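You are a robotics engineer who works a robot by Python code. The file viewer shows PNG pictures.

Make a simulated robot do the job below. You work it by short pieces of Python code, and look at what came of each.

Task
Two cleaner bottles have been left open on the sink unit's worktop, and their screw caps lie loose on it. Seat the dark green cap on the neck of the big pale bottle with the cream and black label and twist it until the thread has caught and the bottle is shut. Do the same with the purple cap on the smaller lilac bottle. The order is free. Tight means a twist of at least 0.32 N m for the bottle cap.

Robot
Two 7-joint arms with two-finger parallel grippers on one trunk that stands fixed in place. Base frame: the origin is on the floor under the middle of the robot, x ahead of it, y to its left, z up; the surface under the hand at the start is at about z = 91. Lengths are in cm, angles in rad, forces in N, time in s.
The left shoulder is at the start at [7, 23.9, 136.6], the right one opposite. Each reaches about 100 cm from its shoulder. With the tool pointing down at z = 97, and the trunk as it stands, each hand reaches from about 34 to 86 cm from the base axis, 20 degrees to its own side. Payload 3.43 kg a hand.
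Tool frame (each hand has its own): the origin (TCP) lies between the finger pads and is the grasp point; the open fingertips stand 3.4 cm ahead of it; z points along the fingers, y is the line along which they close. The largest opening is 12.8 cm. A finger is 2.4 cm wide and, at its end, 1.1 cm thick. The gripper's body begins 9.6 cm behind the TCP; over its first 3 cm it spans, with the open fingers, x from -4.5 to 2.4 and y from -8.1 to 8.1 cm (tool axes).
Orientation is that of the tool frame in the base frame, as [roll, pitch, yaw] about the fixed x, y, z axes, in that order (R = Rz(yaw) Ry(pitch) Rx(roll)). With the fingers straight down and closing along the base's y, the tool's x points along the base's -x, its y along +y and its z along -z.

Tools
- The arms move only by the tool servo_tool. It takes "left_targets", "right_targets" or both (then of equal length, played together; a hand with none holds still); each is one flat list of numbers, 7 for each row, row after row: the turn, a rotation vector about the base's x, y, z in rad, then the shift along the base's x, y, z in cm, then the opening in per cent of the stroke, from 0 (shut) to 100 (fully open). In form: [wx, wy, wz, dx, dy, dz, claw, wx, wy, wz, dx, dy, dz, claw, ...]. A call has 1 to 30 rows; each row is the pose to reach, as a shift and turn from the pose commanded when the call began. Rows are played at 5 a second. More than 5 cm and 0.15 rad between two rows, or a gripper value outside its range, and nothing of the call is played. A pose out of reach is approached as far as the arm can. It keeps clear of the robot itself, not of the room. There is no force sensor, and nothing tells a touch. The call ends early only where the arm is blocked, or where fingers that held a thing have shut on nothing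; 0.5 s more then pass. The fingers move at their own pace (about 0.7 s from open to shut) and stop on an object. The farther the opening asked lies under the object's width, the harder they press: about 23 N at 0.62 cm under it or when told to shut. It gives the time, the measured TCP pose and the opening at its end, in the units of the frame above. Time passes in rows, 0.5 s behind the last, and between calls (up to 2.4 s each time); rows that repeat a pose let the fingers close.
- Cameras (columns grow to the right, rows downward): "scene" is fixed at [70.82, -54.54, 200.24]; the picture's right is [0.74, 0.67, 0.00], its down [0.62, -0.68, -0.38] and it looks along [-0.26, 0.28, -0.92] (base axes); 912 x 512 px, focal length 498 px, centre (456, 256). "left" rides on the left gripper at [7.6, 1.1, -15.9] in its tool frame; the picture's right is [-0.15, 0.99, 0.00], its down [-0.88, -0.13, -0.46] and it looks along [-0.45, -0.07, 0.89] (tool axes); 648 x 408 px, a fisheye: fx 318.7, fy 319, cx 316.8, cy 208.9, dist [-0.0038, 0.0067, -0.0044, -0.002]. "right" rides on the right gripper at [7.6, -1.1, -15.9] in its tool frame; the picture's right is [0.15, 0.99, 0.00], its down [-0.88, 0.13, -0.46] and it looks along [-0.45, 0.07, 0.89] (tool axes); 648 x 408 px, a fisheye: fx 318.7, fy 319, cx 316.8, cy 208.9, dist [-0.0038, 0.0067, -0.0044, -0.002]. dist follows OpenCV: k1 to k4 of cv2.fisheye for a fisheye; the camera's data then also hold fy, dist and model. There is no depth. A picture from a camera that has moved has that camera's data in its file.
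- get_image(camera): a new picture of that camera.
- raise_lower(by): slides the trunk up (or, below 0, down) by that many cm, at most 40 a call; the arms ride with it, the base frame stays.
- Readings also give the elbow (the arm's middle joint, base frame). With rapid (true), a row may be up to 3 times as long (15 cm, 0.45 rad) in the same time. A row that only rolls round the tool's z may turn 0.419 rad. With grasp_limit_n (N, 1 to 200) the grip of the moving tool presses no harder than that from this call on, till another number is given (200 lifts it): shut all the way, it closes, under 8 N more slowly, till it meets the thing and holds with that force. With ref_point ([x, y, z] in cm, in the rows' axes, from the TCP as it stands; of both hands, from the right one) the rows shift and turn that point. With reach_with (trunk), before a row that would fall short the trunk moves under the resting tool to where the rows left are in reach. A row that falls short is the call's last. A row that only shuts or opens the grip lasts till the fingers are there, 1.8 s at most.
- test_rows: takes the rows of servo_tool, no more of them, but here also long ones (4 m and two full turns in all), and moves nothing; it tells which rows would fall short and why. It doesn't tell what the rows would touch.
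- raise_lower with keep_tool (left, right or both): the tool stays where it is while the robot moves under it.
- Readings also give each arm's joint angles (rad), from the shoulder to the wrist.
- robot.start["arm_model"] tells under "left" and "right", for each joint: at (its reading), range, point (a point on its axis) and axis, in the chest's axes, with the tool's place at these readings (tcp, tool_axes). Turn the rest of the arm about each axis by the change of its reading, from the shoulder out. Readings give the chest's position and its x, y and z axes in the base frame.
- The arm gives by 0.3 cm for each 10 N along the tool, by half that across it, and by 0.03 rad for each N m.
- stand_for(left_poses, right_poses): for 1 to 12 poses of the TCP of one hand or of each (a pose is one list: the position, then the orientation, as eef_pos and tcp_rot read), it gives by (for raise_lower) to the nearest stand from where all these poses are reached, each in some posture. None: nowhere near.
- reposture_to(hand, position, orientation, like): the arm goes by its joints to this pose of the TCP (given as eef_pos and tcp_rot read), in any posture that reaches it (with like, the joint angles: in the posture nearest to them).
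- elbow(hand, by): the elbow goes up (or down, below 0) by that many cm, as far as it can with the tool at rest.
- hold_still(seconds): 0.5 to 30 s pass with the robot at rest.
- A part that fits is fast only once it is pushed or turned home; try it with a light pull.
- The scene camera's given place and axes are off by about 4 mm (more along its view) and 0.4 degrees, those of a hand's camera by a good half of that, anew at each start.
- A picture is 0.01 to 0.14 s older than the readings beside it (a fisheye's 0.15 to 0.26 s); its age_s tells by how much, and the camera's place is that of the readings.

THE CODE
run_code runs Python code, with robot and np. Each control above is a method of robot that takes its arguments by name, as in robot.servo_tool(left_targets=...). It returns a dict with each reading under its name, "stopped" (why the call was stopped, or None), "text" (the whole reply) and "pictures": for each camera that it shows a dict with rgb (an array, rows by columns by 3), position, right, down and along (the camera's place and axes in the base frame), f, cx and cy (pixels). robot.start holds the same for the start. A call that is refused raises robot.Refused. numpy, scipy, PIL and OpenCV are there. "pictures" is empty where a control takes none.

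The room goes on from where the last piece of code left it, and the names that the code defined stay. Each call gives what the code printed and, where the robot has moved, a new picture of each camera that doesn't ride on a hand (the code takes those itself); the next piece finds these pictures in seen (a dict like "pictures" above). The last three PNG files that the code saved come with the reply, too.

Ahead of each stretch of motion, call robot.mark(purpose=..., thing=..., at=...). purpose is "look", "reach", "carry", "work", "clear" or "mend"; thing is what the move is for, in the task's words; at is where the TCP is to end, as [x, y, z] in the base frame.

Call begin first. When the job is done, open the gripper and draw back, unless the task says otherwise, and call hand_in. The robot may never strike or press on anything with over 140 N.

Request:
begin()

```text
The code runs in /workdir/runs/start0.
t: 0.0
left_eef_pos: [44.25, -0.21, 141.7]
left_tcp_rot: [3.14, -0.001, -3.139]
left_opening: 12.81
left_joint angles: [2.244, 0.3, -1.578, 1.827, -0.904, 1.592, -1.607]
left_elbow: [39.72, 33.35, 162.68]
right_eef_pos: [43.76, -54.74, 138.84]
right_tcp_rot: [3.14, 0.001, 3.141]
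right_opening: 12.8
right_joint angles: [1.822, -0.061, 1.112, 1.766, 1.21, 1.969, 1.304]
right_elbow: [48.28, -24.29, 148.57]
trunk travel left (down, up): [-84.6, 9.4]
chest position: [0.48, -0.14, 136.59]
chest axes: [[1.0, 0.0, -0.0041], [0.0, 1.0, 0.0008], [0.0041, -0.0008, 1.0]]
at 0 s; pictures: scene
```

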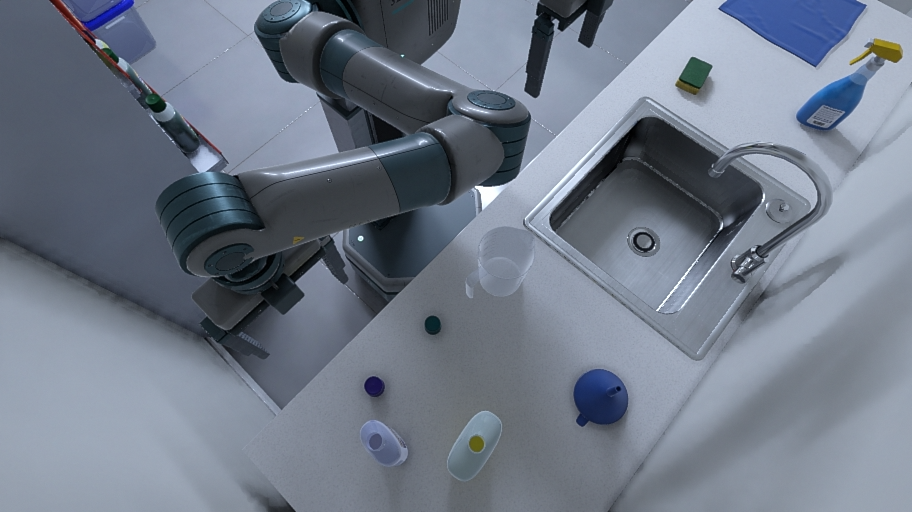

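```python
from PIL import Image
import cv2
print(robot.start.keys())
print(robot.start['arm_model'])
P={}
for c in ['scene','left','right']:
    r=robot.get_image(camera=c)
    p=r['pictures'][c]; P[c]=p
    print(c,{k:v for k,v in p.items() if k!='rgb'})
    if c!='scene': Image.fromarray(p['rgb']).save(c+'.png')
im=Image.fromarray(P['scene']['rgb']).crop((320,280,560,512)).resize((1200,1160),Image.BICUBIC); im.save('crop.png')
```

```text
dict_keys(['stopped', 'text', 't', 'left_eef_pos', 'left_tcp_rot', 'left_opening', 'left_joint angles', 'left_elbow', 'right_eef_pos', 'right_tcp_rot', 'right_opening', 'right_joint angles', 'right_elbow', 'trunk travel left (down, up)', 'chest position', 'chest axes', 'pictures', 'arm_model'])
{'left': {'at': [2.24397, 0.30002, -1.57795, 1.82736, -0.90391, 1.59139, -1.60797], 'range': [[-1.15192, 2.96706], [-0.40143, 2.56563], [-2.56563, 2.56563], [0.03491, 2.51327], [-2.86234, 2.86234], [-2.00713, 2.00713], [-3.00197, 3.00197]], 'point': [[6.45, 16.43, 0.05], [6.45, 24.05, 0.04], [16.02, 27.85, 7.73], [39.11, 33.61, 26.27], [42.07, 22.99, 28.55], [42.94, 0.13, 29.06], [42.98, 0.12, 23.56]], 'axis': [[0.0, -1.0, 0.0008], [-0.6266, 0.0006, 0.7794], [-0.7445, -0.296, -0.5984], [0.6249, 0.0063, -0.7807], [-0.0382, 0.999, -0.0225], [0.9992, 0.0384, 0.0078], [-0.0078, 0.0016, 1.0]], 'slides': [False, False, False, False, False, False, False], 'tcp': [43.13, 0.09, 5.46], 'tool_axes': [[-1.0, -0.0013, -0.0078], [-0.0012, 1.0, -0.0016], [0.0078, -0.0016, -1.0]]}, 'right': {'at': [1.82143, -0.06074, 1.11177, 1.76627, 1.20951, 1.96821, 1.30446], 'range': [[-1.15192, 2.96706], [-0.40143, 2.56563], [-2.56563, 2.56563], [0.03491, 2.51327], [-2.86234, 2.86234], [-2.00713, 2.00713], [-3.00197, 3.00197]], 'point': [[6.45, -16.23, 0.07], [6.45, -23.84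, 0.08], [18.86, -23.06, 3.31], [47.64, -24.15, 12.3], [48.05, -34.11, 17.54], [42.43, -54.46, 26.37], [42.47, -54.46, 20.87]], 'axis': [[0.0, -1.0, 0.0008], [0.2519, -0.0007, -0.9677], [0.966, 0.0608, 0.2514], [0.2519, -0.4429, -0.8604], [-0.2456, -0.8893, 0.3859], [0.9647, -0.2633, 0.0072], [0.0072, -0.0008, -1.0]], 'slides': [False, False, False, False, False, False, False], 'tcp': [42.6, -54.48, 2.77], 'tool_axes': [[-1.0, 0.0, -0.0072], [0.0, 1.0, -0.0008], [0.0072, -0.0008, -1.0]]}}
scene {'position': array([ 70.82, -54.54, 200.24]), 'right': array([0.741 , 0.6715, 0.    ]), 'down': array([ 0.6207, -0.6849, -0.3817]), 'along': array([-0.2563,  0.2828, -0.9243]), 'f': 497.6, 'cx': 456.0, 'cy': 256.0, 'age_s': 0.101}
left {'position': array([ 36.7 ,   1.08, 157.62]), 'right': array([ 1.443e-01,  9.895e-01, -8.000e-04]), 'down': array([ 0.881 , -0.1281,  0.4554]), 'along': array([ 0.4506, -0.0664, -0.8902]), 'f': 318.7, 'cx': 316.8, 'cy': 208.9, 'fy': 319.0, 'dist': array([-0.0038,  0.0067, -0.0044, -0.002 ]), 'model': 'fisheye', 'age_s': 0.21}
right {'position': array([ 36.21, -55.79, 155.08]), 'right': array([-1.476e-01,  9.890e-01,  9.000e-04]), 'down': array([0.8803, 0.1309, 0.456 ]), 'along': array([ 0.4508,  0.0682, -0.89  ]), 'f': 318.7, 'cx': 316.8, 'cy': 208.9, 'fy': 319.0, 'dist': array([-0.0038,  0.0067, -0.0044, -0.002 ]), 'model': 'fisheye', 'age_s': 0.199}
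at 0 s; pictures: left.png, right.png, crop.png
```

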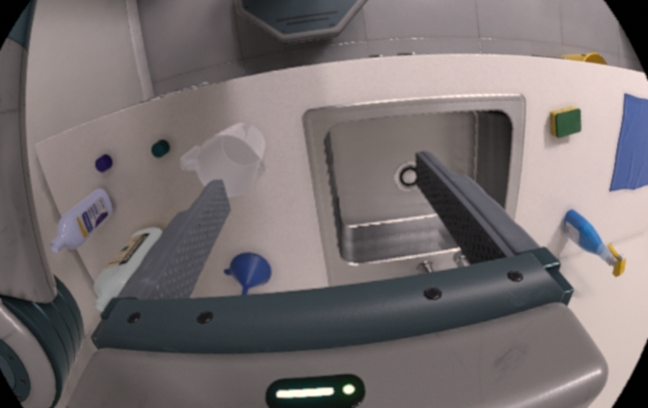

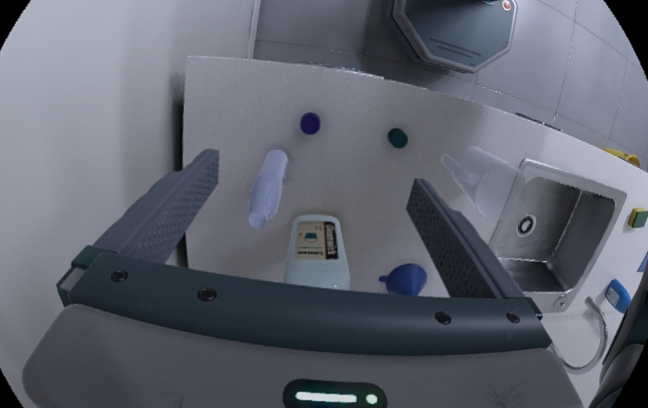

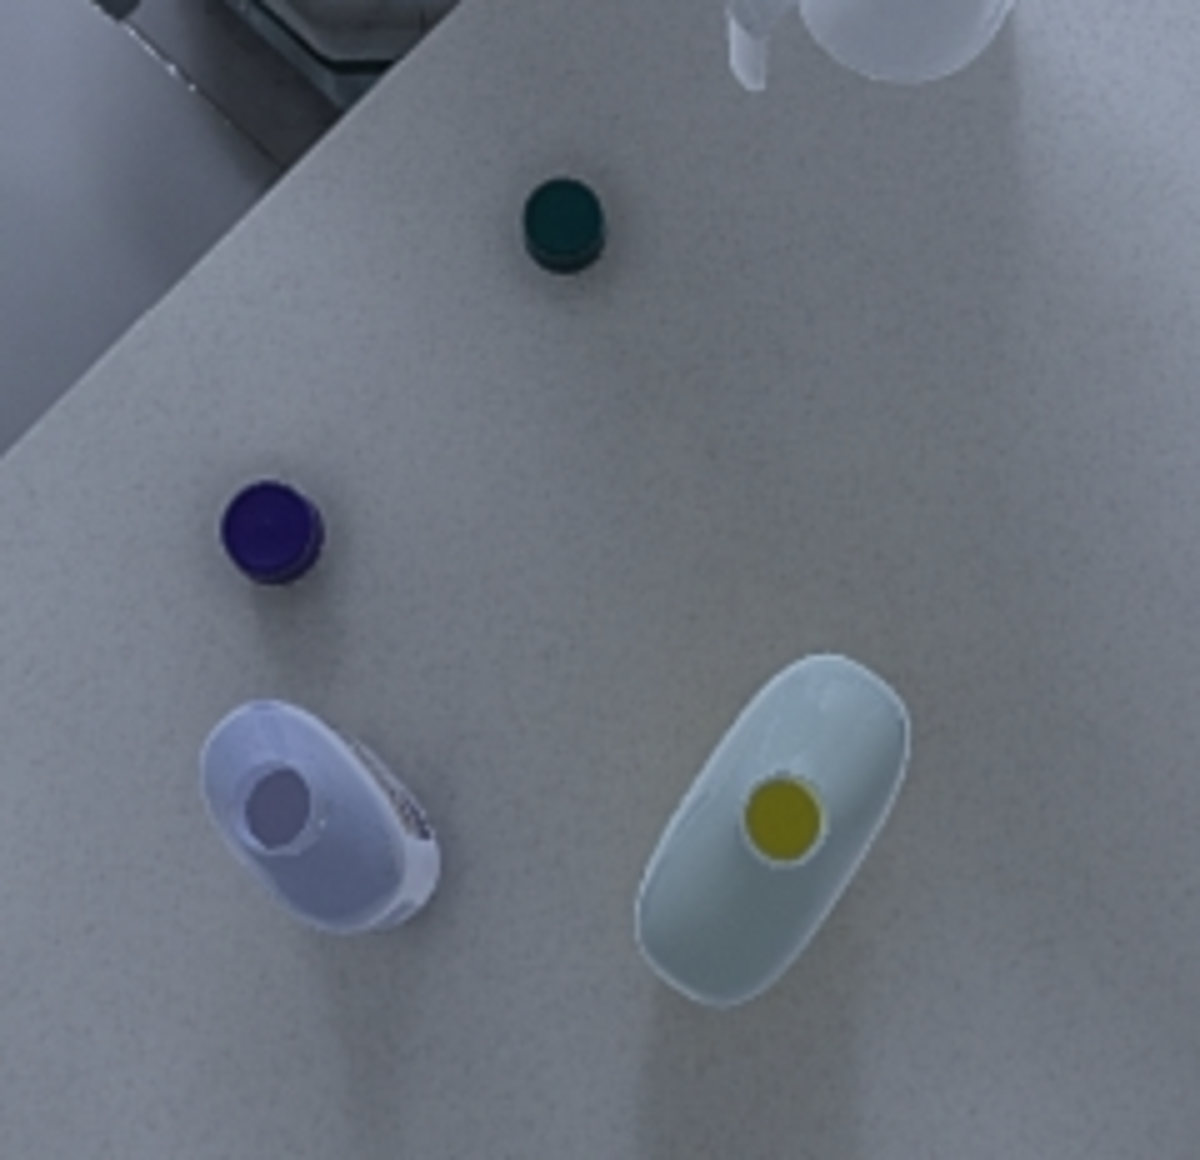

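```python
from scipy.spatial.transform import Rotation as Rot
def ray(p,u,v):
    if p.get('model')=='fisheye':
        K=np.array([[p['f'],0,p['cx']],[0,p['fy'],p['cy']],[0,0,1]])
        xd=(u-p['cx'])/p['f']; yd=(v-p['cy'])/p['fy']; td=np.hypot(xd,yd); k=p['dist']; t=td
        for i in range(20): t=td/(1+k[0]*t**2+k[1]*t**4+k[2]*t**6+k[3]*t**8)
        d=np.array([np.sin(t)*xd/max(td,1e-9),np.sin(t)*yd/max(td,1e-9),np.cos(t)])
    else:
        d=np.array([(u-p['cx'])/p['f'],(v-p['cy'])/p['f'],1.])
    w=d[0]*np.array(p['right'])+d[1]*np.array(p['down'])+d[2]*np.array(p['along'])
    return np.array(p['position'],float),w/np.linalg.norm(w)
def proj(p,X):
    X=np.atleast_2d(X)-np.array(p['position'])
    x=X@np.array(p['right']);y=X@np.array(p['down']);z=X@np.array(p['along'])
    if p.get('model')=='fisheye':
        r=np.hypot(x,y);t=np.arctan2(r,z);k=p['dist'];td=t*(1+k[0]*t**2+k[1]*t**4+k[2]*t**6+k[3]*t**8)
        return np.c_[p['cx']+p['f']*td*x/r,p['cy']+p['fy']*td*y/r]
    return np.c_[p['cx']+p['f']*x/z,p['cy']+p['f']*y/z]
def onz(p,u,v,z):
    o,d=ray(p,u,v); return o+d*(z-o[2])/d[2]
def tri(obs):
    A=np.zeros((3,3));b=np.zeros(3);rs=[]
    for p,u,v in obs:
        o,d=ray(p,u,v);M=np.eye(3)-np.outer(d,d);A+=M;b+=M@o;rs.append((o,M))
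    X=np.linalg.solve(A,b); return X,[float(np.linalg.norm(M@(X-o))) for o,M in rs]
def crop(p,box,s,name,gain=1.0,grid=10,pts=None):
    x0,y0,x1,y1=box
    a=p['rgb'][y0:y1,x0:x1].astype(float)*gain
    a=cv2.resize(np.clip(a,0,255).astype(np.uint8),None,fx=s,fy=s,interpolation=cv2.INTER_CUBIC)
    a=np.ascontiguousarray(a)
    if grid:
        for x in range(-(-x0//grid)*grid,x1,grid):
            X=int((x-x0+.5)*s); cv2.line(a,(X,0),(X,8),(255,255,0),1); cv2.putText(a,str(x),(X-12,20),0,0.38,(255,255,0),1)
        for y in range(-(-y0//grid)*grid,y1,grid):
            Y=int((y-y0+.5)*s); cv2.line(a,(0,Y),(8,Y),(255,255,0),1); cv2.putText(a,str(y),(10,Y+4),0,0.38,(255,255,0),1)
    if pts is not None:
        for u,v in pts:
            cv2.circle(a,(int(round((u-x0+.5)*s-.5)),int(round((v-y0+.5)*s-.5))),1,(255,0,0),-1)
    if name: Image.fromarray(a).save(name)
    return a
crop(P['right'],(230,100,440,300),5,'r.png',1.4)
crop(P['left'],(30,120,290,330),4,'l.png',1.1)
crop(P['scene'],(345,400,515,495),7,'s.png',1.3)
```

```text
at 0 s; pictures: r.png, l.png, s.png
```

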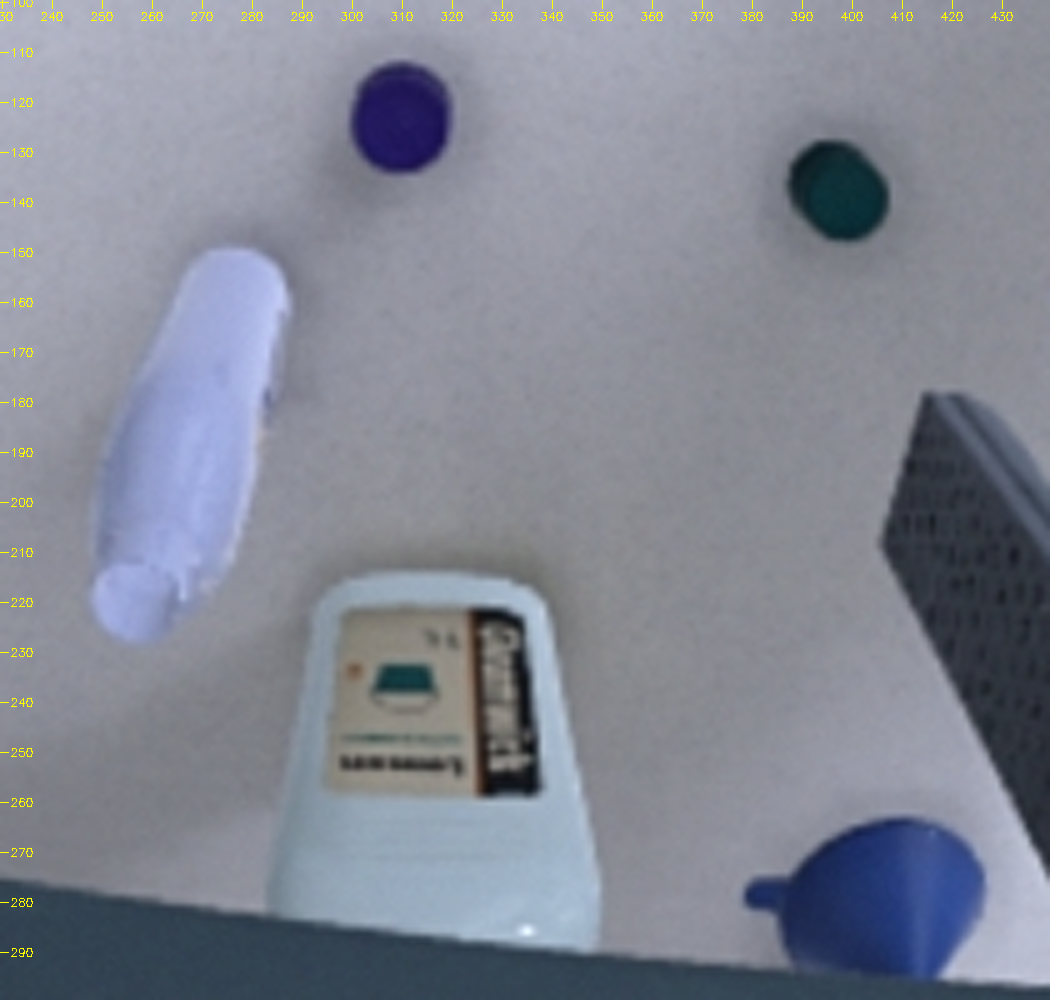

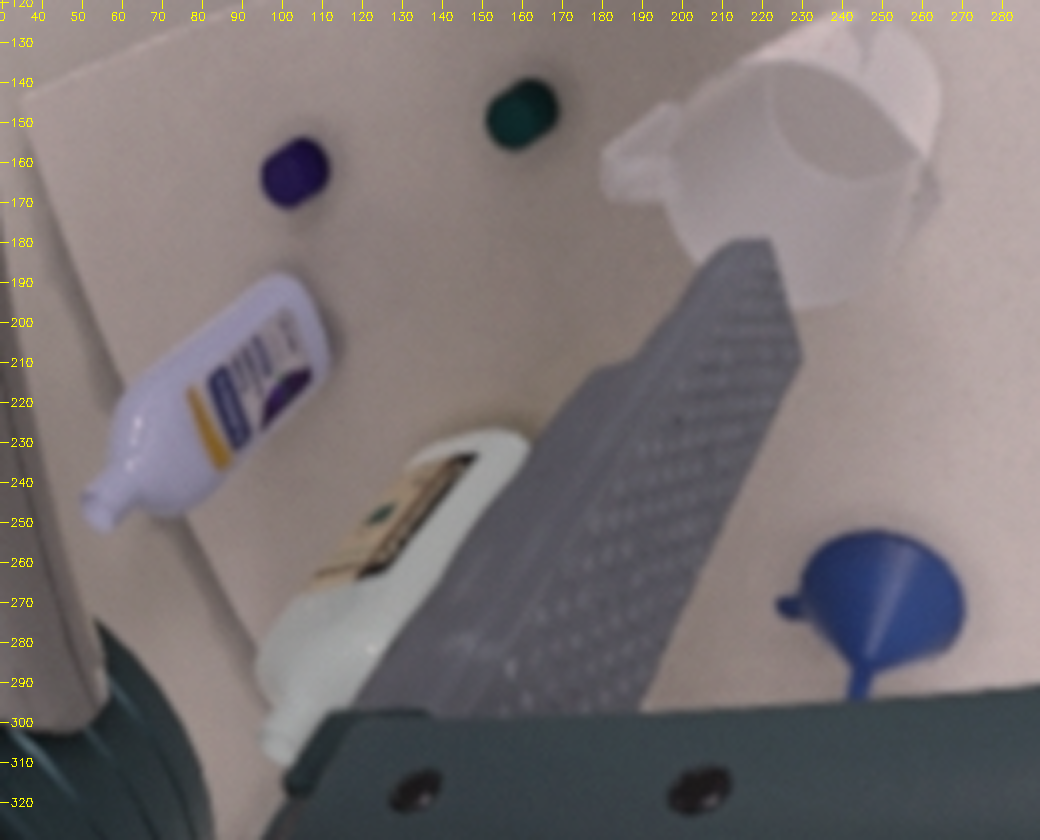

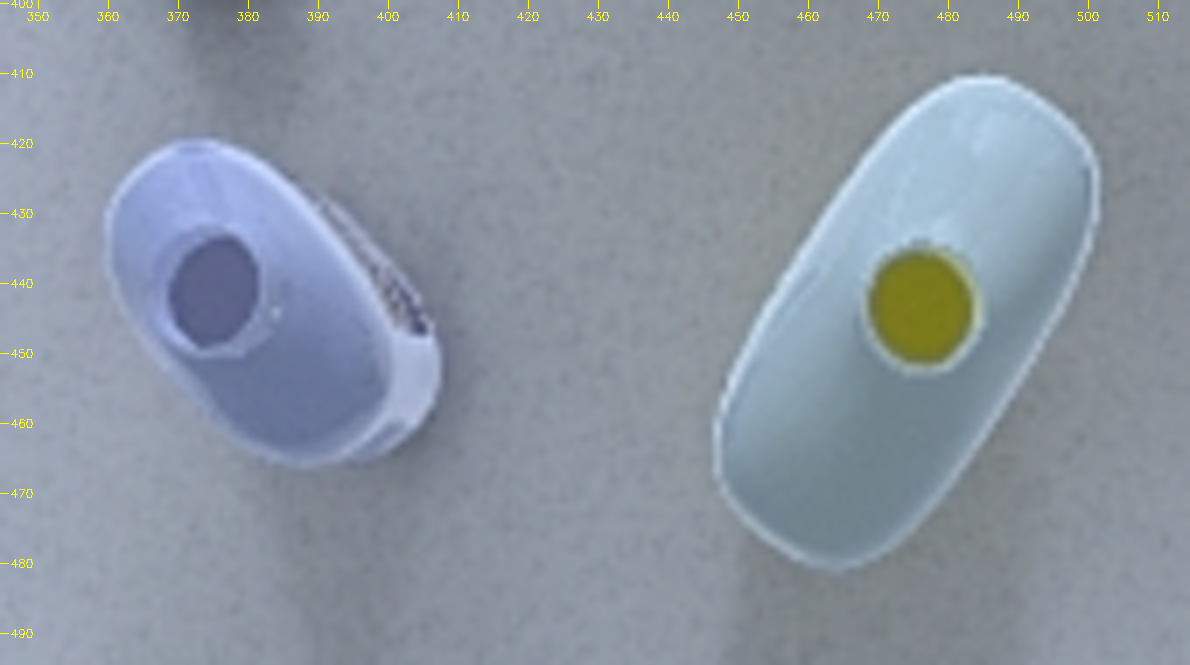

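```python
S,L,R=P['scene'],P['left'],P['right']
np.set_printoptions(precision=2,suppress=True)
print('purple top',tri([(S,373.0,385.0),(R,309.7,124.8),(L,101.5,164)]))
print('green top',tri([(S,432.3,323.0),(R,398.5,139),(L,158,150)]))
print('lilac neck',tri([(S,374.5,441.5),(R,256,220),(L,54,247)]))
print('lilac neck',tri([(S,374.5,441.5),(R,256,220)]))
print('big neck',tri([(S,476.3,443.7),(L,99,306)]))
for n,(u,v) in dict(a=(485,410),b=(463,481),c=(458,442),d=(491,455),e=(495,412.5),f=(455,479)).items(): print('big',n,onz(S,u,v,110))
for n,(u,v) in dict(a=(366,421),b=(396,463),c=(368,452),d=(392,434)).items(): print('lil',n,onz(S,u,v,105))
print('corner',tri([(S,243,444),(R,188,56),(L,36,145)]))
for u,v in [(243,444),(400,292),(520,171),(296,512),(610,510),(690,375)]: print('edge',onz(S,u,v,91))
print('funnel',onz(S,600,396,91),tri([(S,617,389),(L,243,296)]))
print('jug base',onz(S,501,276,91),'top',tri([(S,506,253),(L,228,165)]))
print('tap',onz(S,747,265,95))
for u,v in [(262,150),(275,149),(287,160)]: print('lil base',onz(R,u,v,91))
for u,v in [(293,219),(315,214),(339,220)]: print('big base',onz(R,u,v,91))
Image.fromarray(S['rgb']).resize((1824,1024),Image.BICUBIC).save('s.png')
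```

```text
purple top (array([ 48.76, -55.05,  94.05]), [0.681539342636321, 0.49011944649852673, 0.42624228101536327])
green top (array([ 48.8 , -37.14,  94.14]), [0.6140922607716157, 0.3555016829039809, 0.41068699123418273])
lilac neck (array([ 59.51, -61.1 , 114.49]), [0.44845768199854097, 0.38413796415057894, 0.3779434068924328])
lilac neck (array([ 59.22, -61.1 , 115.67]), [0.020645651246188623, 0.02064565124618328])
big neck (array([ 71.79, -50.36, 119.15]), [0.4336551339327606, 0.4336551339327538])
big a [ 69.   -45.02 110.  ]
big b [ 73.68 -55.98 110.  ]
big c [ 69.02 -52.05 110.  ]
big d [ 74.51 -49.84 110.  ]
big e [ 70.56 -44.17 110.  ]
big f [ 72.5  -56.64 110.  ]
lil a [ 54.1 -60.5 105. ]
lil b [ 63.13 -61.85 105.  ]
lil c [ 58.16 -63.91 105.  ]
lil d [ 59.19 -58.9  105.  ]
corner (array([ 37.57, -81.11,  92.  ]), [1.034957515391879, 0.5574036202064904, 0.8616230895526664])
edge [ 36.16 -81.47  91.  ]
edge [ 36.99 -36.45  91.  ]
edge [36.87  7.28 91.  ]
edge [ 53.74 -82.37  91.  ]
edge [ 99.11 -40.78  91.  ]
edge [96.7  -7.77 91.  ]
funnel [ 84.88 -24.42  91.  ] (array([ 85.26, -24.06, 102.08]), [0.20919082620424145, 0.2091908262042247])
jug base [ 51.71 -17.8   91.  ] top (array([ 51.99, -17.6 , 104.83]), [0.46476011713532395, 0.46476011713532644])
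tap [92.1 20.4 95. ]
lil base [ 56.6  -64.34  91.  ]
lil base [ 56.03 -61.62  91.  ]
lil base [ 58.11 -58.83  91.  ]
big base [ 72.05 -55.91  91.  ]
big base [ 70.02 -51.09  91.  ]
big base [ 70.76 -45.39  91.  ]
at 0 s; pictures: s.png
```

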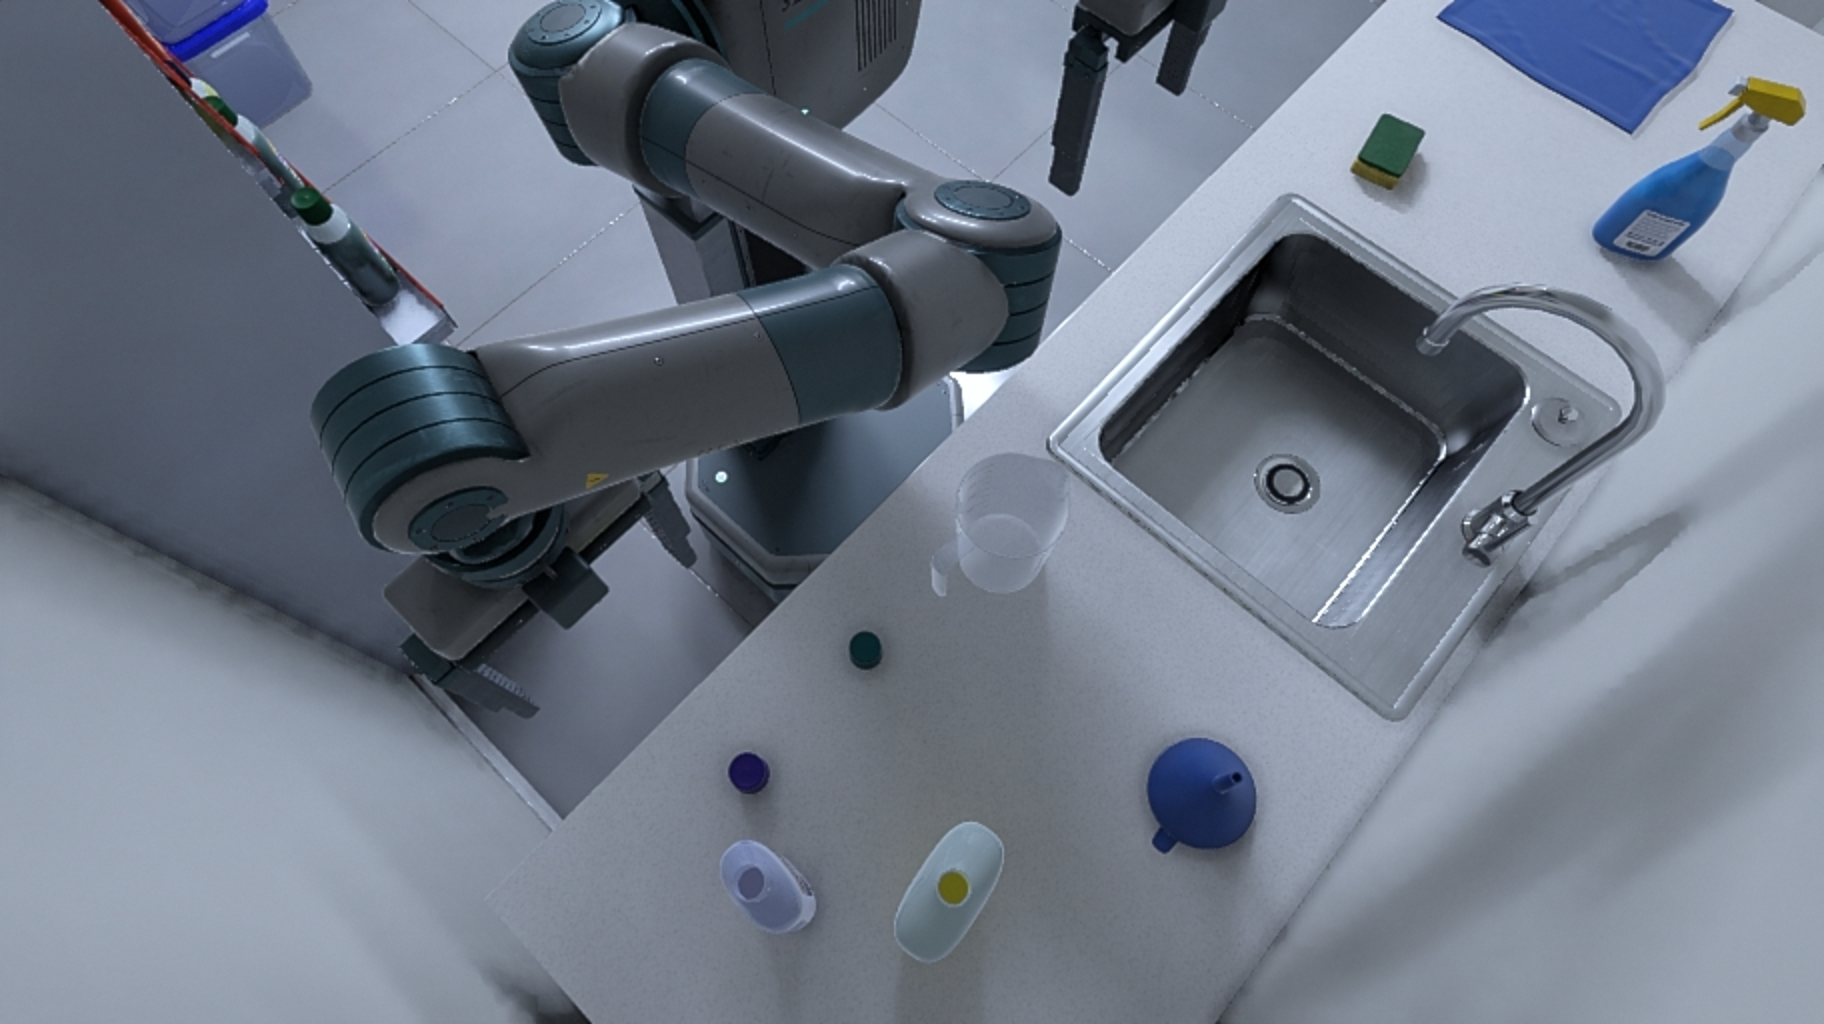

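```python
AM=robot.start['arm_model']
def fk(h,q,chest=None,axes=None):
    m=AM[h]; T=np.eye(4); pts=[]
    for i in range(7):
        a=np.array(m['axis'][i]);a=a/np.linalg.norm(a);p=np.array(m['point'][i])
        pts.append(T[:3,:3]@p+T[:3,3])
        Ri=Rot.from_rotvec(a*(q[i]-m['at'][i])).as_matrix();Ti=np.eye(4);Ti[:3,:3]=Ri;Ti[:3,3]=p-Ri@p;T=T@Ti
    tcp=T[:3,:3]@np.array(m['tcp'])+T[:3,3];Rt=T[:3,:3]@np.array(m['tool_axes']).T
    c=np.array(robot.start['chest position'] if chest is None else chest);A=np.array(robot.start['chest axes'] if axes is None else axes).T
    return c+A@tcp,A@Rt,np.array([c+A@p for p in pts])
for h in ['left','right']:
    print(fk(h,robot.start[h+'_joint angles']))
for e in [0.035,0.1,0.2,0.3,0.4,0.5,0.6,0.8]:
    q=list(AM['left']['at']);q[3]=e;_,_,pts=fk('left',q);print(e,np.linalg.norm(pts[5]-pts[1]))
def side(yaw,pitch):
    y,p=np.radians(yaw),np.radians(pitch)
    z=np.array([np.cos(y)*np.cos(p),np.sin(y)*np.cos(p),-np.sin(p)]);x=np.array([np.cos(y)*np.sin(p),np.sin(y)*np.sin(p),np.cos(p)])
    return np.c_[x,np.cross(z,x),z]
def eul(M): return list(Rot.from_matrix(M).as_euler('xyz'))
def down(yaw): return Rot.from_euler('z',yaw,degrees=True).as_matrix()@np.diag([-1.,1,-1])
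lil=np.array([59.3,-61.1,103.]);big=np.array([71.8,-50.4,105.])
for yaw in [-58,-70,-80,-90]:
  for pitch in [0,15]:
    for sh in [0,1.5,3]:
        M=side(yaw,pitch);r=robot.stand_for(left_poses=[list(lil-sh*M[:,2])+eul(M)])
        print('lil',yaw,pitch,sh,r['text'][:150].replace('\n',' '))
for pitch in [10,20,30]:
    for sh in [0,2,4]:
        M=side(-72,pitch);r=robot.stand_for(left_poses=[list(big-sh*side(-72,0)[:,2])+eul(M)],right_poses=[[71.8,-50.4,125]+eul(down(0))])
        print('big',pitch,sh,r['text'][:150].replace('\n',' '))
```

```text
(array([ 43.64,  -0.04, 141.88]), array([[-1., -0.,  0.],
       [-0.,  1., -0.],
       [-0., -0., -1.]]), array([[  6.93,  16.29, 136.63],
       [  6.93,  23.91, 136.62],
       [ 16.53,  27.7 , 144.28],
       [ 39.7 ,  33.45, 162.73],
       [ 42.67,  22.83, 164.99],
       [ 43.55,  -0.03, 165.48],
       [ 43.57,  -0.04, 159.98]]))
(array([ 43.12, -54.6 , 139.16]), array([[-1., -0.,  0.],
       [-0.,  1.,  0.],
       [-0.,  0., -1.]]), array([[  6.93, -16.37, 136.62],
       [  6.93, -23.98, 136.62],
       [ 19.35, -23.2 , 139.81],
       [ 48.16, -24.29, 148.7 ],
       [ 48.6 , -34.25, 153.93],
       [ 43.02, -54.61, 162.76],
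       [ 43.05, -54.61, 157.26]]))
0.035 76.60112649873648
0.1 76.73037706737301
0.2 76.77321259162672
0.3 76.62688251564293
0.4 76.29176805369092
0.5 75.76874303236228
0.6 75.05917271355604
0.8 73.08830325076951
solution.py:74: UserWarning: Gimbal lock detected. Setting third angle to zero since it is not possible to uniquely determine all angles.
lil -58 0 0 by: None
lil -58 0 1.5 by: None
lil -58 0 3 by: None
lil -58 15 0 by: None
lil -58 15 1.5 by: None
lil -58 15 3 by: None
lil -70 0 0 by: None
lil -70 0 1.5 by: None
lil -70 0 3 by: None
lil -70 15 0 by: None
lil -70 15 1.5 by: None
lil -70 15 3 by: None
lil -80 0 0 by: None
lil -80 0 1.5 by: None
lil -80 0 3 by: None
lil -80 15 0 by: None
lil -80 15 1.5 by: None
lil -80 15 3 by: None
lil -90 0 0 by: None
lil -90 0 1.5 by: None
lil -90 0 3 by: None
lil -90 15 0 by: None
lil -90 15 1.5 by: None
lil -90 15 3 by: None
big 10 0 by: None
big 10 2 by: None
big 10 4 by: None
big 20 0 by: None
big 20 2 by: None
big 20 4 by: None
big 30 0 by: None
big 30 2 by: None
big 30 4 by: None
at 0 s; pictures: scene
```

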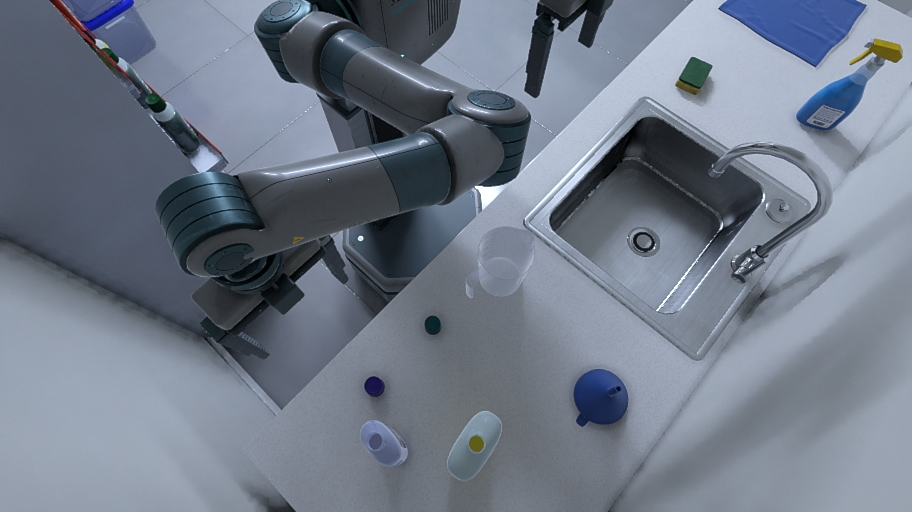

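```python
import warnings; warnings.filterwarnings('ignore')
from scipy.interpolate import CubicSpline, PchipInterpolator
cmd={h:dict(p=np.array(robot.start[h+'_eef_pos'],float),R=Rot.from_euler('xyz',robot.start[h+'_tcp_rot']).as_matrix(),g=100.) for h in ['left','right']}
cmd['right']['yaw']=0.
def prof(n,a=0.25):
    t=(np.arange(n)+.5)/n; v=np.minimum(1,np.minimum(t,1-t)/a) if a>0 else np.ones(n); s=np.cumsum(v); return s/s[-1]
def bez(pts,s):
    pts=np.array(pts,float);u=np.linspace(0,1,400);from math import comb
    n=len(pts)-1;C=sum(comb(n,i)*np.outer(u**i*(1-u)**(n-i),pts[i]) for i in range(n+1))
    l=np.r_[0,np.cumsum(np.linalg.norm(np.diff(C,axis=0),axis=1))]
    if l[-1]<1e-9: return np.tile(pts[-1],(len(s),1))
    return np.array([np.interp(s*l[-1],l,C[:,k]) for k in range(3)]).T
def rplan(ctrl,yaw,g,n,a=0.25,c=None):
    c=c or cmd['right'];s=prof(n,a);ps=bez([c['p']]+list(ctrl),s)
    return [dict(p=ps[i],yaw=c['yaw']+(yaw-c['yaw'])*s[i],R=down(c['yaw']+(yaw-c['yaw'])*s[i]),g=c['g']+(g-c['g'])*s[i]) for i in range(n)]
def rows(h,plan):
    c=cmd[h];o=[]
    for w in plan: o+=list(Rot.from_matrix(w['R']@c['R'].T).as_rotvec())+list(w['p']-c['p'])+[float(np.clip(w['g'],0,100))]
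    return [float(x) for x in o]
def steps(h,plan):
    q=[cmd[h]]+plan
    return max(np.linalg.norm(a['p']-b['p']) for a,b in zip(q,q[1:])),max(Rot.from_matrix(a['R']@b['R'].T).magnitude() for a,b in zip(q,q[1:]))
LOG=[]
def report(r,hs):
    for h in hs:
        Rm=Rot.from_euler('xyz',r[h+'_tcp_rot']).as_matrix()
        print(h,'t',r['t'],'pos',r[h+'_eef_pos'],'err',np.array(r[h+'_eef_pos'])-cmd[h]['p'],'rot err mrad',1000*Rot.from_matrix(Rm@cmd[h]['R'].T).as_rotvec(),'open',r[h+'_opening'],'\n  q',r[h+'_joint angles'],'elbow',r[h+'_elbow'],'chest',r.get('chest position'),'stopped',r['stopped'])
def go(right=None,left=None,**kw):
    a={}
    if right: a['right_targets']=rows('right',right)
    if left: a['left_targets']=rows('left',left)
    r=robot.servo_tool(**a,**kw)
    if right: cmd['right']=dict(right[-1])
    if left: cmd['left']=dict(left[-1])
    LOG.append((dict(cmd),r)); report(r,[h for h,x in (('right',right),('left',left)) if x])
    if r['stopped']: print(r['text'])
    return r
PICS={}
def snap(name,cam='right'):
    r=robot.get_image(camera=cam);p=r['pictures'][cam]
    src=r if 'right_eef_pos' in r else (LOG[-1][1] if LOG else robot.start)
    if cam!='scene':
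        p['tcp']=np.array(src[cam+'_eef_pos']);p['Rt']=Rot.from_euler('xyz',src[cam+'_tcp_rot']).as_matrix()
    p['cam']=cam;PICS[name]=p;return p
snap('r0');snap('s0','scene');snap('l0','left')
for xy in [(69,-43),(67,-42),(65,-42),(62,-43),(60,-44),(60,-46),(62,-40),(66,-39)]:
    o=[]
    for pitch in [10,20,30]:
        M=side(-70,pitch);r=robot.stand_for(left_poses=[list(xy)+[106]+eul(M)],right_poses=[list(xy)+[122]+eul(down(0))]);o.append(r['text'][:60].replace('\n',' '))
    print(xy,o)
pl=rplan([(48.8,-37.1,122),(48.8,-37.1,103)],120,55,19)
print(steps('right',pl))
print(robot.test_rows(right_targets=rows('right',pl))['text'])
pl2=rplan([(48.8,-37.1,95)],120,55,1,c=pl[-1]);pl3=rplan([(48.8,-37.1,128),(71.8,-50.4,126)],290,55,6,c=pl2[-1]);pl4=rplan([(71.8,-50.4,121)],-30,55,8,a=0,c=pl3[-1])
print(robot.test_rows(right_targets=rows('right',pl[2::4]+pl2+pl3+pl4)))
crop(S,(170,160,370,380),5,'s.png',1.5)
```

```text
(69, -43) ['by: -10.0', 'by: -10.0', 'by: -20.0']
(67, -42) ['by: -10.0', 'by: 0.0', 'by: -10.0']
(65, -42) ['by: -10.0', 'by: 0.0', 'by: 0.0']
(62, -43) ['by: -10.0', 'by: -10.0', 'by: -10.0']
(60, -44) ['by: -10.0', 'by: -10.0', 'by: -10.0']
(60, -46) ['by: -10.0', 'by: -10.0', 'by: -10.0']
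(62, -40) ['by: -10.0', 'by: -10.0', 'by: -10.0']
(66, -39) ['by: -10.0', 'by: 0.0', 'by: 0.0']
(np.float64(2.9084819647602544), 0.1468395090238775)
every row is in reach
{'stopped': None, 'text': 'right hand would fall short: row 9, 10, 11, 12, 13, 14, 15 (row 9: the arm would meet the other arm; short by 2.8 cm and 1.536 rad; another posture of the arm reaches the last pose; with reach_with the robot looks for a place from which the rows are in reach)', 'right hand would fall short': 'row 9, 10, 11, 12, 13, 14, 15 (row 9: the arm would meet the other arm; short by 2.8 cm and 1.536 rad; another posture of the arm reaches the last pose; with reach_with the robot looks for a place from which the rows are in reach)', 'pictures': {}}
at 0 s; pictures: scene, s.png
```

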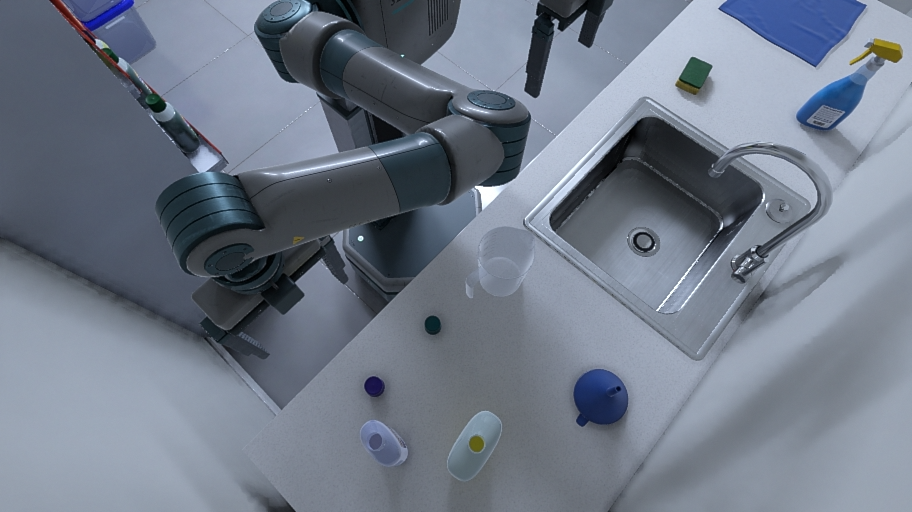

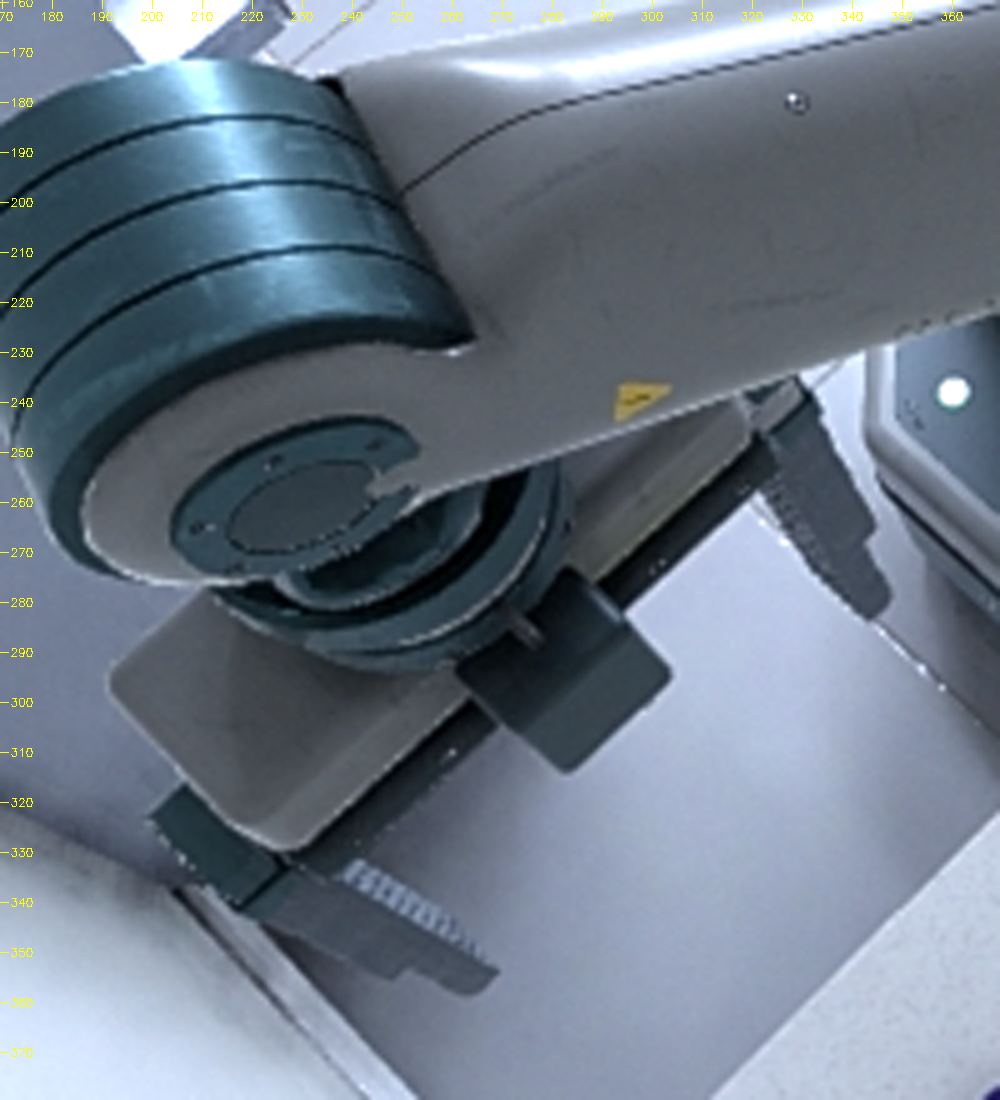

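```python
from scipy.optimize import least_squares
def sup(c,a,b,th,n,z,N=80):
    t=np.linspace(0,2*np.pi,N,endpoint=False);x=a*np.sign(np.cos(t))*abs(np.cos(t))**(2/n);y=b*np.sign(np.sin(t))*abs(np.sin(t))**(2/n)
    return np.c_[c[0]+x*np.cos(th)-y*np.sin(th),c[1]+x*np.sin(th)+y*np.cos(th),np.full(N,z)]
def fitsup(p,pix,z,x0):
    X=np.array([onz(p,u,v,z) for u,v in pix])
    def f(k):
        d=X[:,:2]-k[:2];x=d@[np.cos(k[4]),np.sin(k[4])];y=d@[-np.sin(k[4]),np.cos(k[4])]
        return ((abs(x/k[2])**k[5]+abs(y/k[3])**k[5])**(1/k[5])-1)*np.hypot(x,y)
    s=least_squares(f,x0);return s.x,np.abs(s.fun).max()
cv=lambda l:[(345+x/7-.5,400+y/7-.5) for x,y in l]
bp=cv([(985,73),(1040,90),(1085,135),(1101,190),(1090,262),(1045,355),(990,440),(930,513),(880,558),(835,572),(780,555),(730,505),(713,445),(728,370),(770,287),(820,208),(880,130),(930,88)])
lp=cv([(195,138),(250,152),(310,198),(360,265),(392,340),(385,410),(345,452),(300,465),(250,450),(200,402),(150,340),(112,275),(106,215),(140,160)])
kb,e=fitsup(S,bp,111,[71.7,-50.6,6,3,-1.25,2.6]);print(kb,np.degrees(kb[4]),e)
kl,e=fitsup(S,lp,108,[59,-61,4.6,2.7,-0.1,2.3]);print(kl,np.degrees(kl[4]),e)
pts=np.vstack([sup(kb[:2],*kb[2:],z) for z in (92,111)]+[sup(kl[:2],*kl[2:],z) for z in (92,108)])
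crop(L,(30,170,190,330),6,'l.png',1.1,pts=proj(L,pts));crop(R,(230,135,370,300),6,'r.png',1.3,pts=proj(R,pts))
def ik(h,p,M,q0,dz=0,w=0.02):
    lo,hi=np.array(AM[h]['range']).T;ch=np.array(robot.start['chest position'])+[0.62,-0.15,-0.25+dz]
    def f(q):
        a,b,_=fk(h,q,ch);return np.r_[a-p,30*Rot.from_matrix(b@M.T).as_rotvec(),w*(q-q0)]
    s=least_squares(f,np.clip(q0,lo+.03,hi-.03),bounds=(lo+.02,hi-.02));return s.x,np.linalg.norm(s.fun[:6]),fk(h,s.x,ch)[2]
FL=np.diag([-1.,-1,1])
ax=np.array([np.cos(kb[4]),np.sin(kb[4]),0])
for yaw in [np.degrees(kb[4]),-68]:
 for pitch in [10,15,20]:
  for sh in [4,5,6]:
    M=side(yaw,pitch)@FL;p=np.r_[kb[:2],107]-sh*ax
    r=robot.stand_for(left_poses=[list(p)+eul(M)],right_poses=[[71.8,-50.4,124]+eul(down(0))])
    q,e,pp=ik('left',p,M,np.array(robot.start['left_joint angles']),-14)
    print(round(yaw),pitch,sh,r['text'][:30],q,round(e,2),pp[3],pp[5])
```

```text
[ 71.34 -50.51   6.07   3.14  -1.44   2.69] -82.57895778195395 0.08367029407844606
[ 58.96 -61.06   4.37   2.53  -0.09   2.45] -5.1233176244496335 0.0766431273389622
-83 10 4 by: None [ 1.49 -0.38 -1.88  0.66 -2.84 -0.38 -1.78] 2.62 [ 45.94   4.92 118.2 ] [ 65.66 -21.62 111.14]
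-83 10 5 by: None [ 1.49 -0.38 -1.89  0.64 -2.84 -0.41 -1.77] 1.82 [ 45.95   4.93 118.24] [ 66.16 -21.23 111.13]
-83 10 6 by: None [ 1.49 -0.38 -1.9   0.62 -2.84 -0.43 -1.76] 1.03 [ 45.95   4.94 118.26] [ 66.68 -20.81 111.12]
-83 15 4 by: None [ 1.55 -0.38 -1.97  0.69 -2.84 -0.36 -1.67] 3.03 [ 46.16   5.01 120.5 ] [ 65.5  -21.65 112.84]
-83 15 5 by: None [ 1.56 -0.38 -1.98  0.68 -2.84 -0.38 -1.66] 2.22 [ 46.17   5.03 120.58] [ 65.97 -21.29 112.92]
-83 15 6 by: None [ 1.56 -0.38 -1.99  0.66 -2.84 -0.41 -1.65] 1.42 [ 46.18   5.04 120.65] [ 66.46 -20.91 112.99]
-83 20 4 by: None [ 1.59 -0.34 -1.9   0.95 -1.57  0.05 -2.98] 6.93 [ 46.92   6.56 122.12] [ 59.98 -23.62 114.22]
-83 20 5 by: None [ 1.6  -0.32 -1.9   0.98 -1.57  0.05 -2.98] 6.64 [ 47.29   7.43 122.33] [ 60.18 -22.76 114.24]
-83 20 6 by: None [ 1.6  -0.3  -1.9   1.01 -1.57  0.05 -2.98] 6.36 [ 47.64   8.32 122.55] [ 60.36 -21.9  114.26]
-68 10 4 by: None [ 1.43 -0.38 -1.71  0.78 -1.76  0.02 -2.98] 0.75 [ 45.65   4.81 116.47] [ 61.41 -24.63 111.12]
-68 10 5 by: None [ 1.48 -0.38 -1.84  0.78 -1.93 -0.06 -2.67] 0.0 [ 45.92   4.89 118.2 ] [ 62.   -24.   111.09]
-68 10 6 by: None [ 1.44 -0.34 -1.73  0.84 -2.03  0.01 -2.71] 0.0 [ 46.53   6.6  116.72] [ 61.87 -23.01 111.09]
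-68 15 4 by: None [ 1.46 -0.38 -1.71  0.8  -1.74  0.12 -2.98] 1.04 [ 45.83   4.81 117.75] [ 61.29 -24.9  113.06]
-68 15 5 by: None [ 1.53 -0.38 -1.85  0.81 -1.58  0.04 -2.98] 0.51 [ 46.07   4.9  119.86] [ 61.59 -24.37 113.07]
-68 15 6 by: None [ 1.54 -0.35 -1.86  0.85 -1.57  0.04 -2.98] 0.16 [ 46.57   5.93 120.11] [ 61.85 -23.41 113.09]
-68 20 4 by: None [ 1.49 -0.38 -1.69  0.81 -1.73  0.23 -2.98] 1.5 [ 45.93   4.8  118.76] [ 61.12 -25.17 114.92]
-68 20 5 by: None [ 1.54 -0.38 -1.79  0.82 -1.61  0.17 -2.98] 0.92 [ 46.08   4.85 120.39] [ 61.36 -24.82 114.96]
-68 20 6 by: None [ 1.56 -0.36 -1.82  0.85 -1.57  0.15 -2.98] 0.57 [ 46.51   5.7  121.03] [ 61.61 -23.95 115.  ]
at 0 s; pictures: scene, l.png, r.png
```

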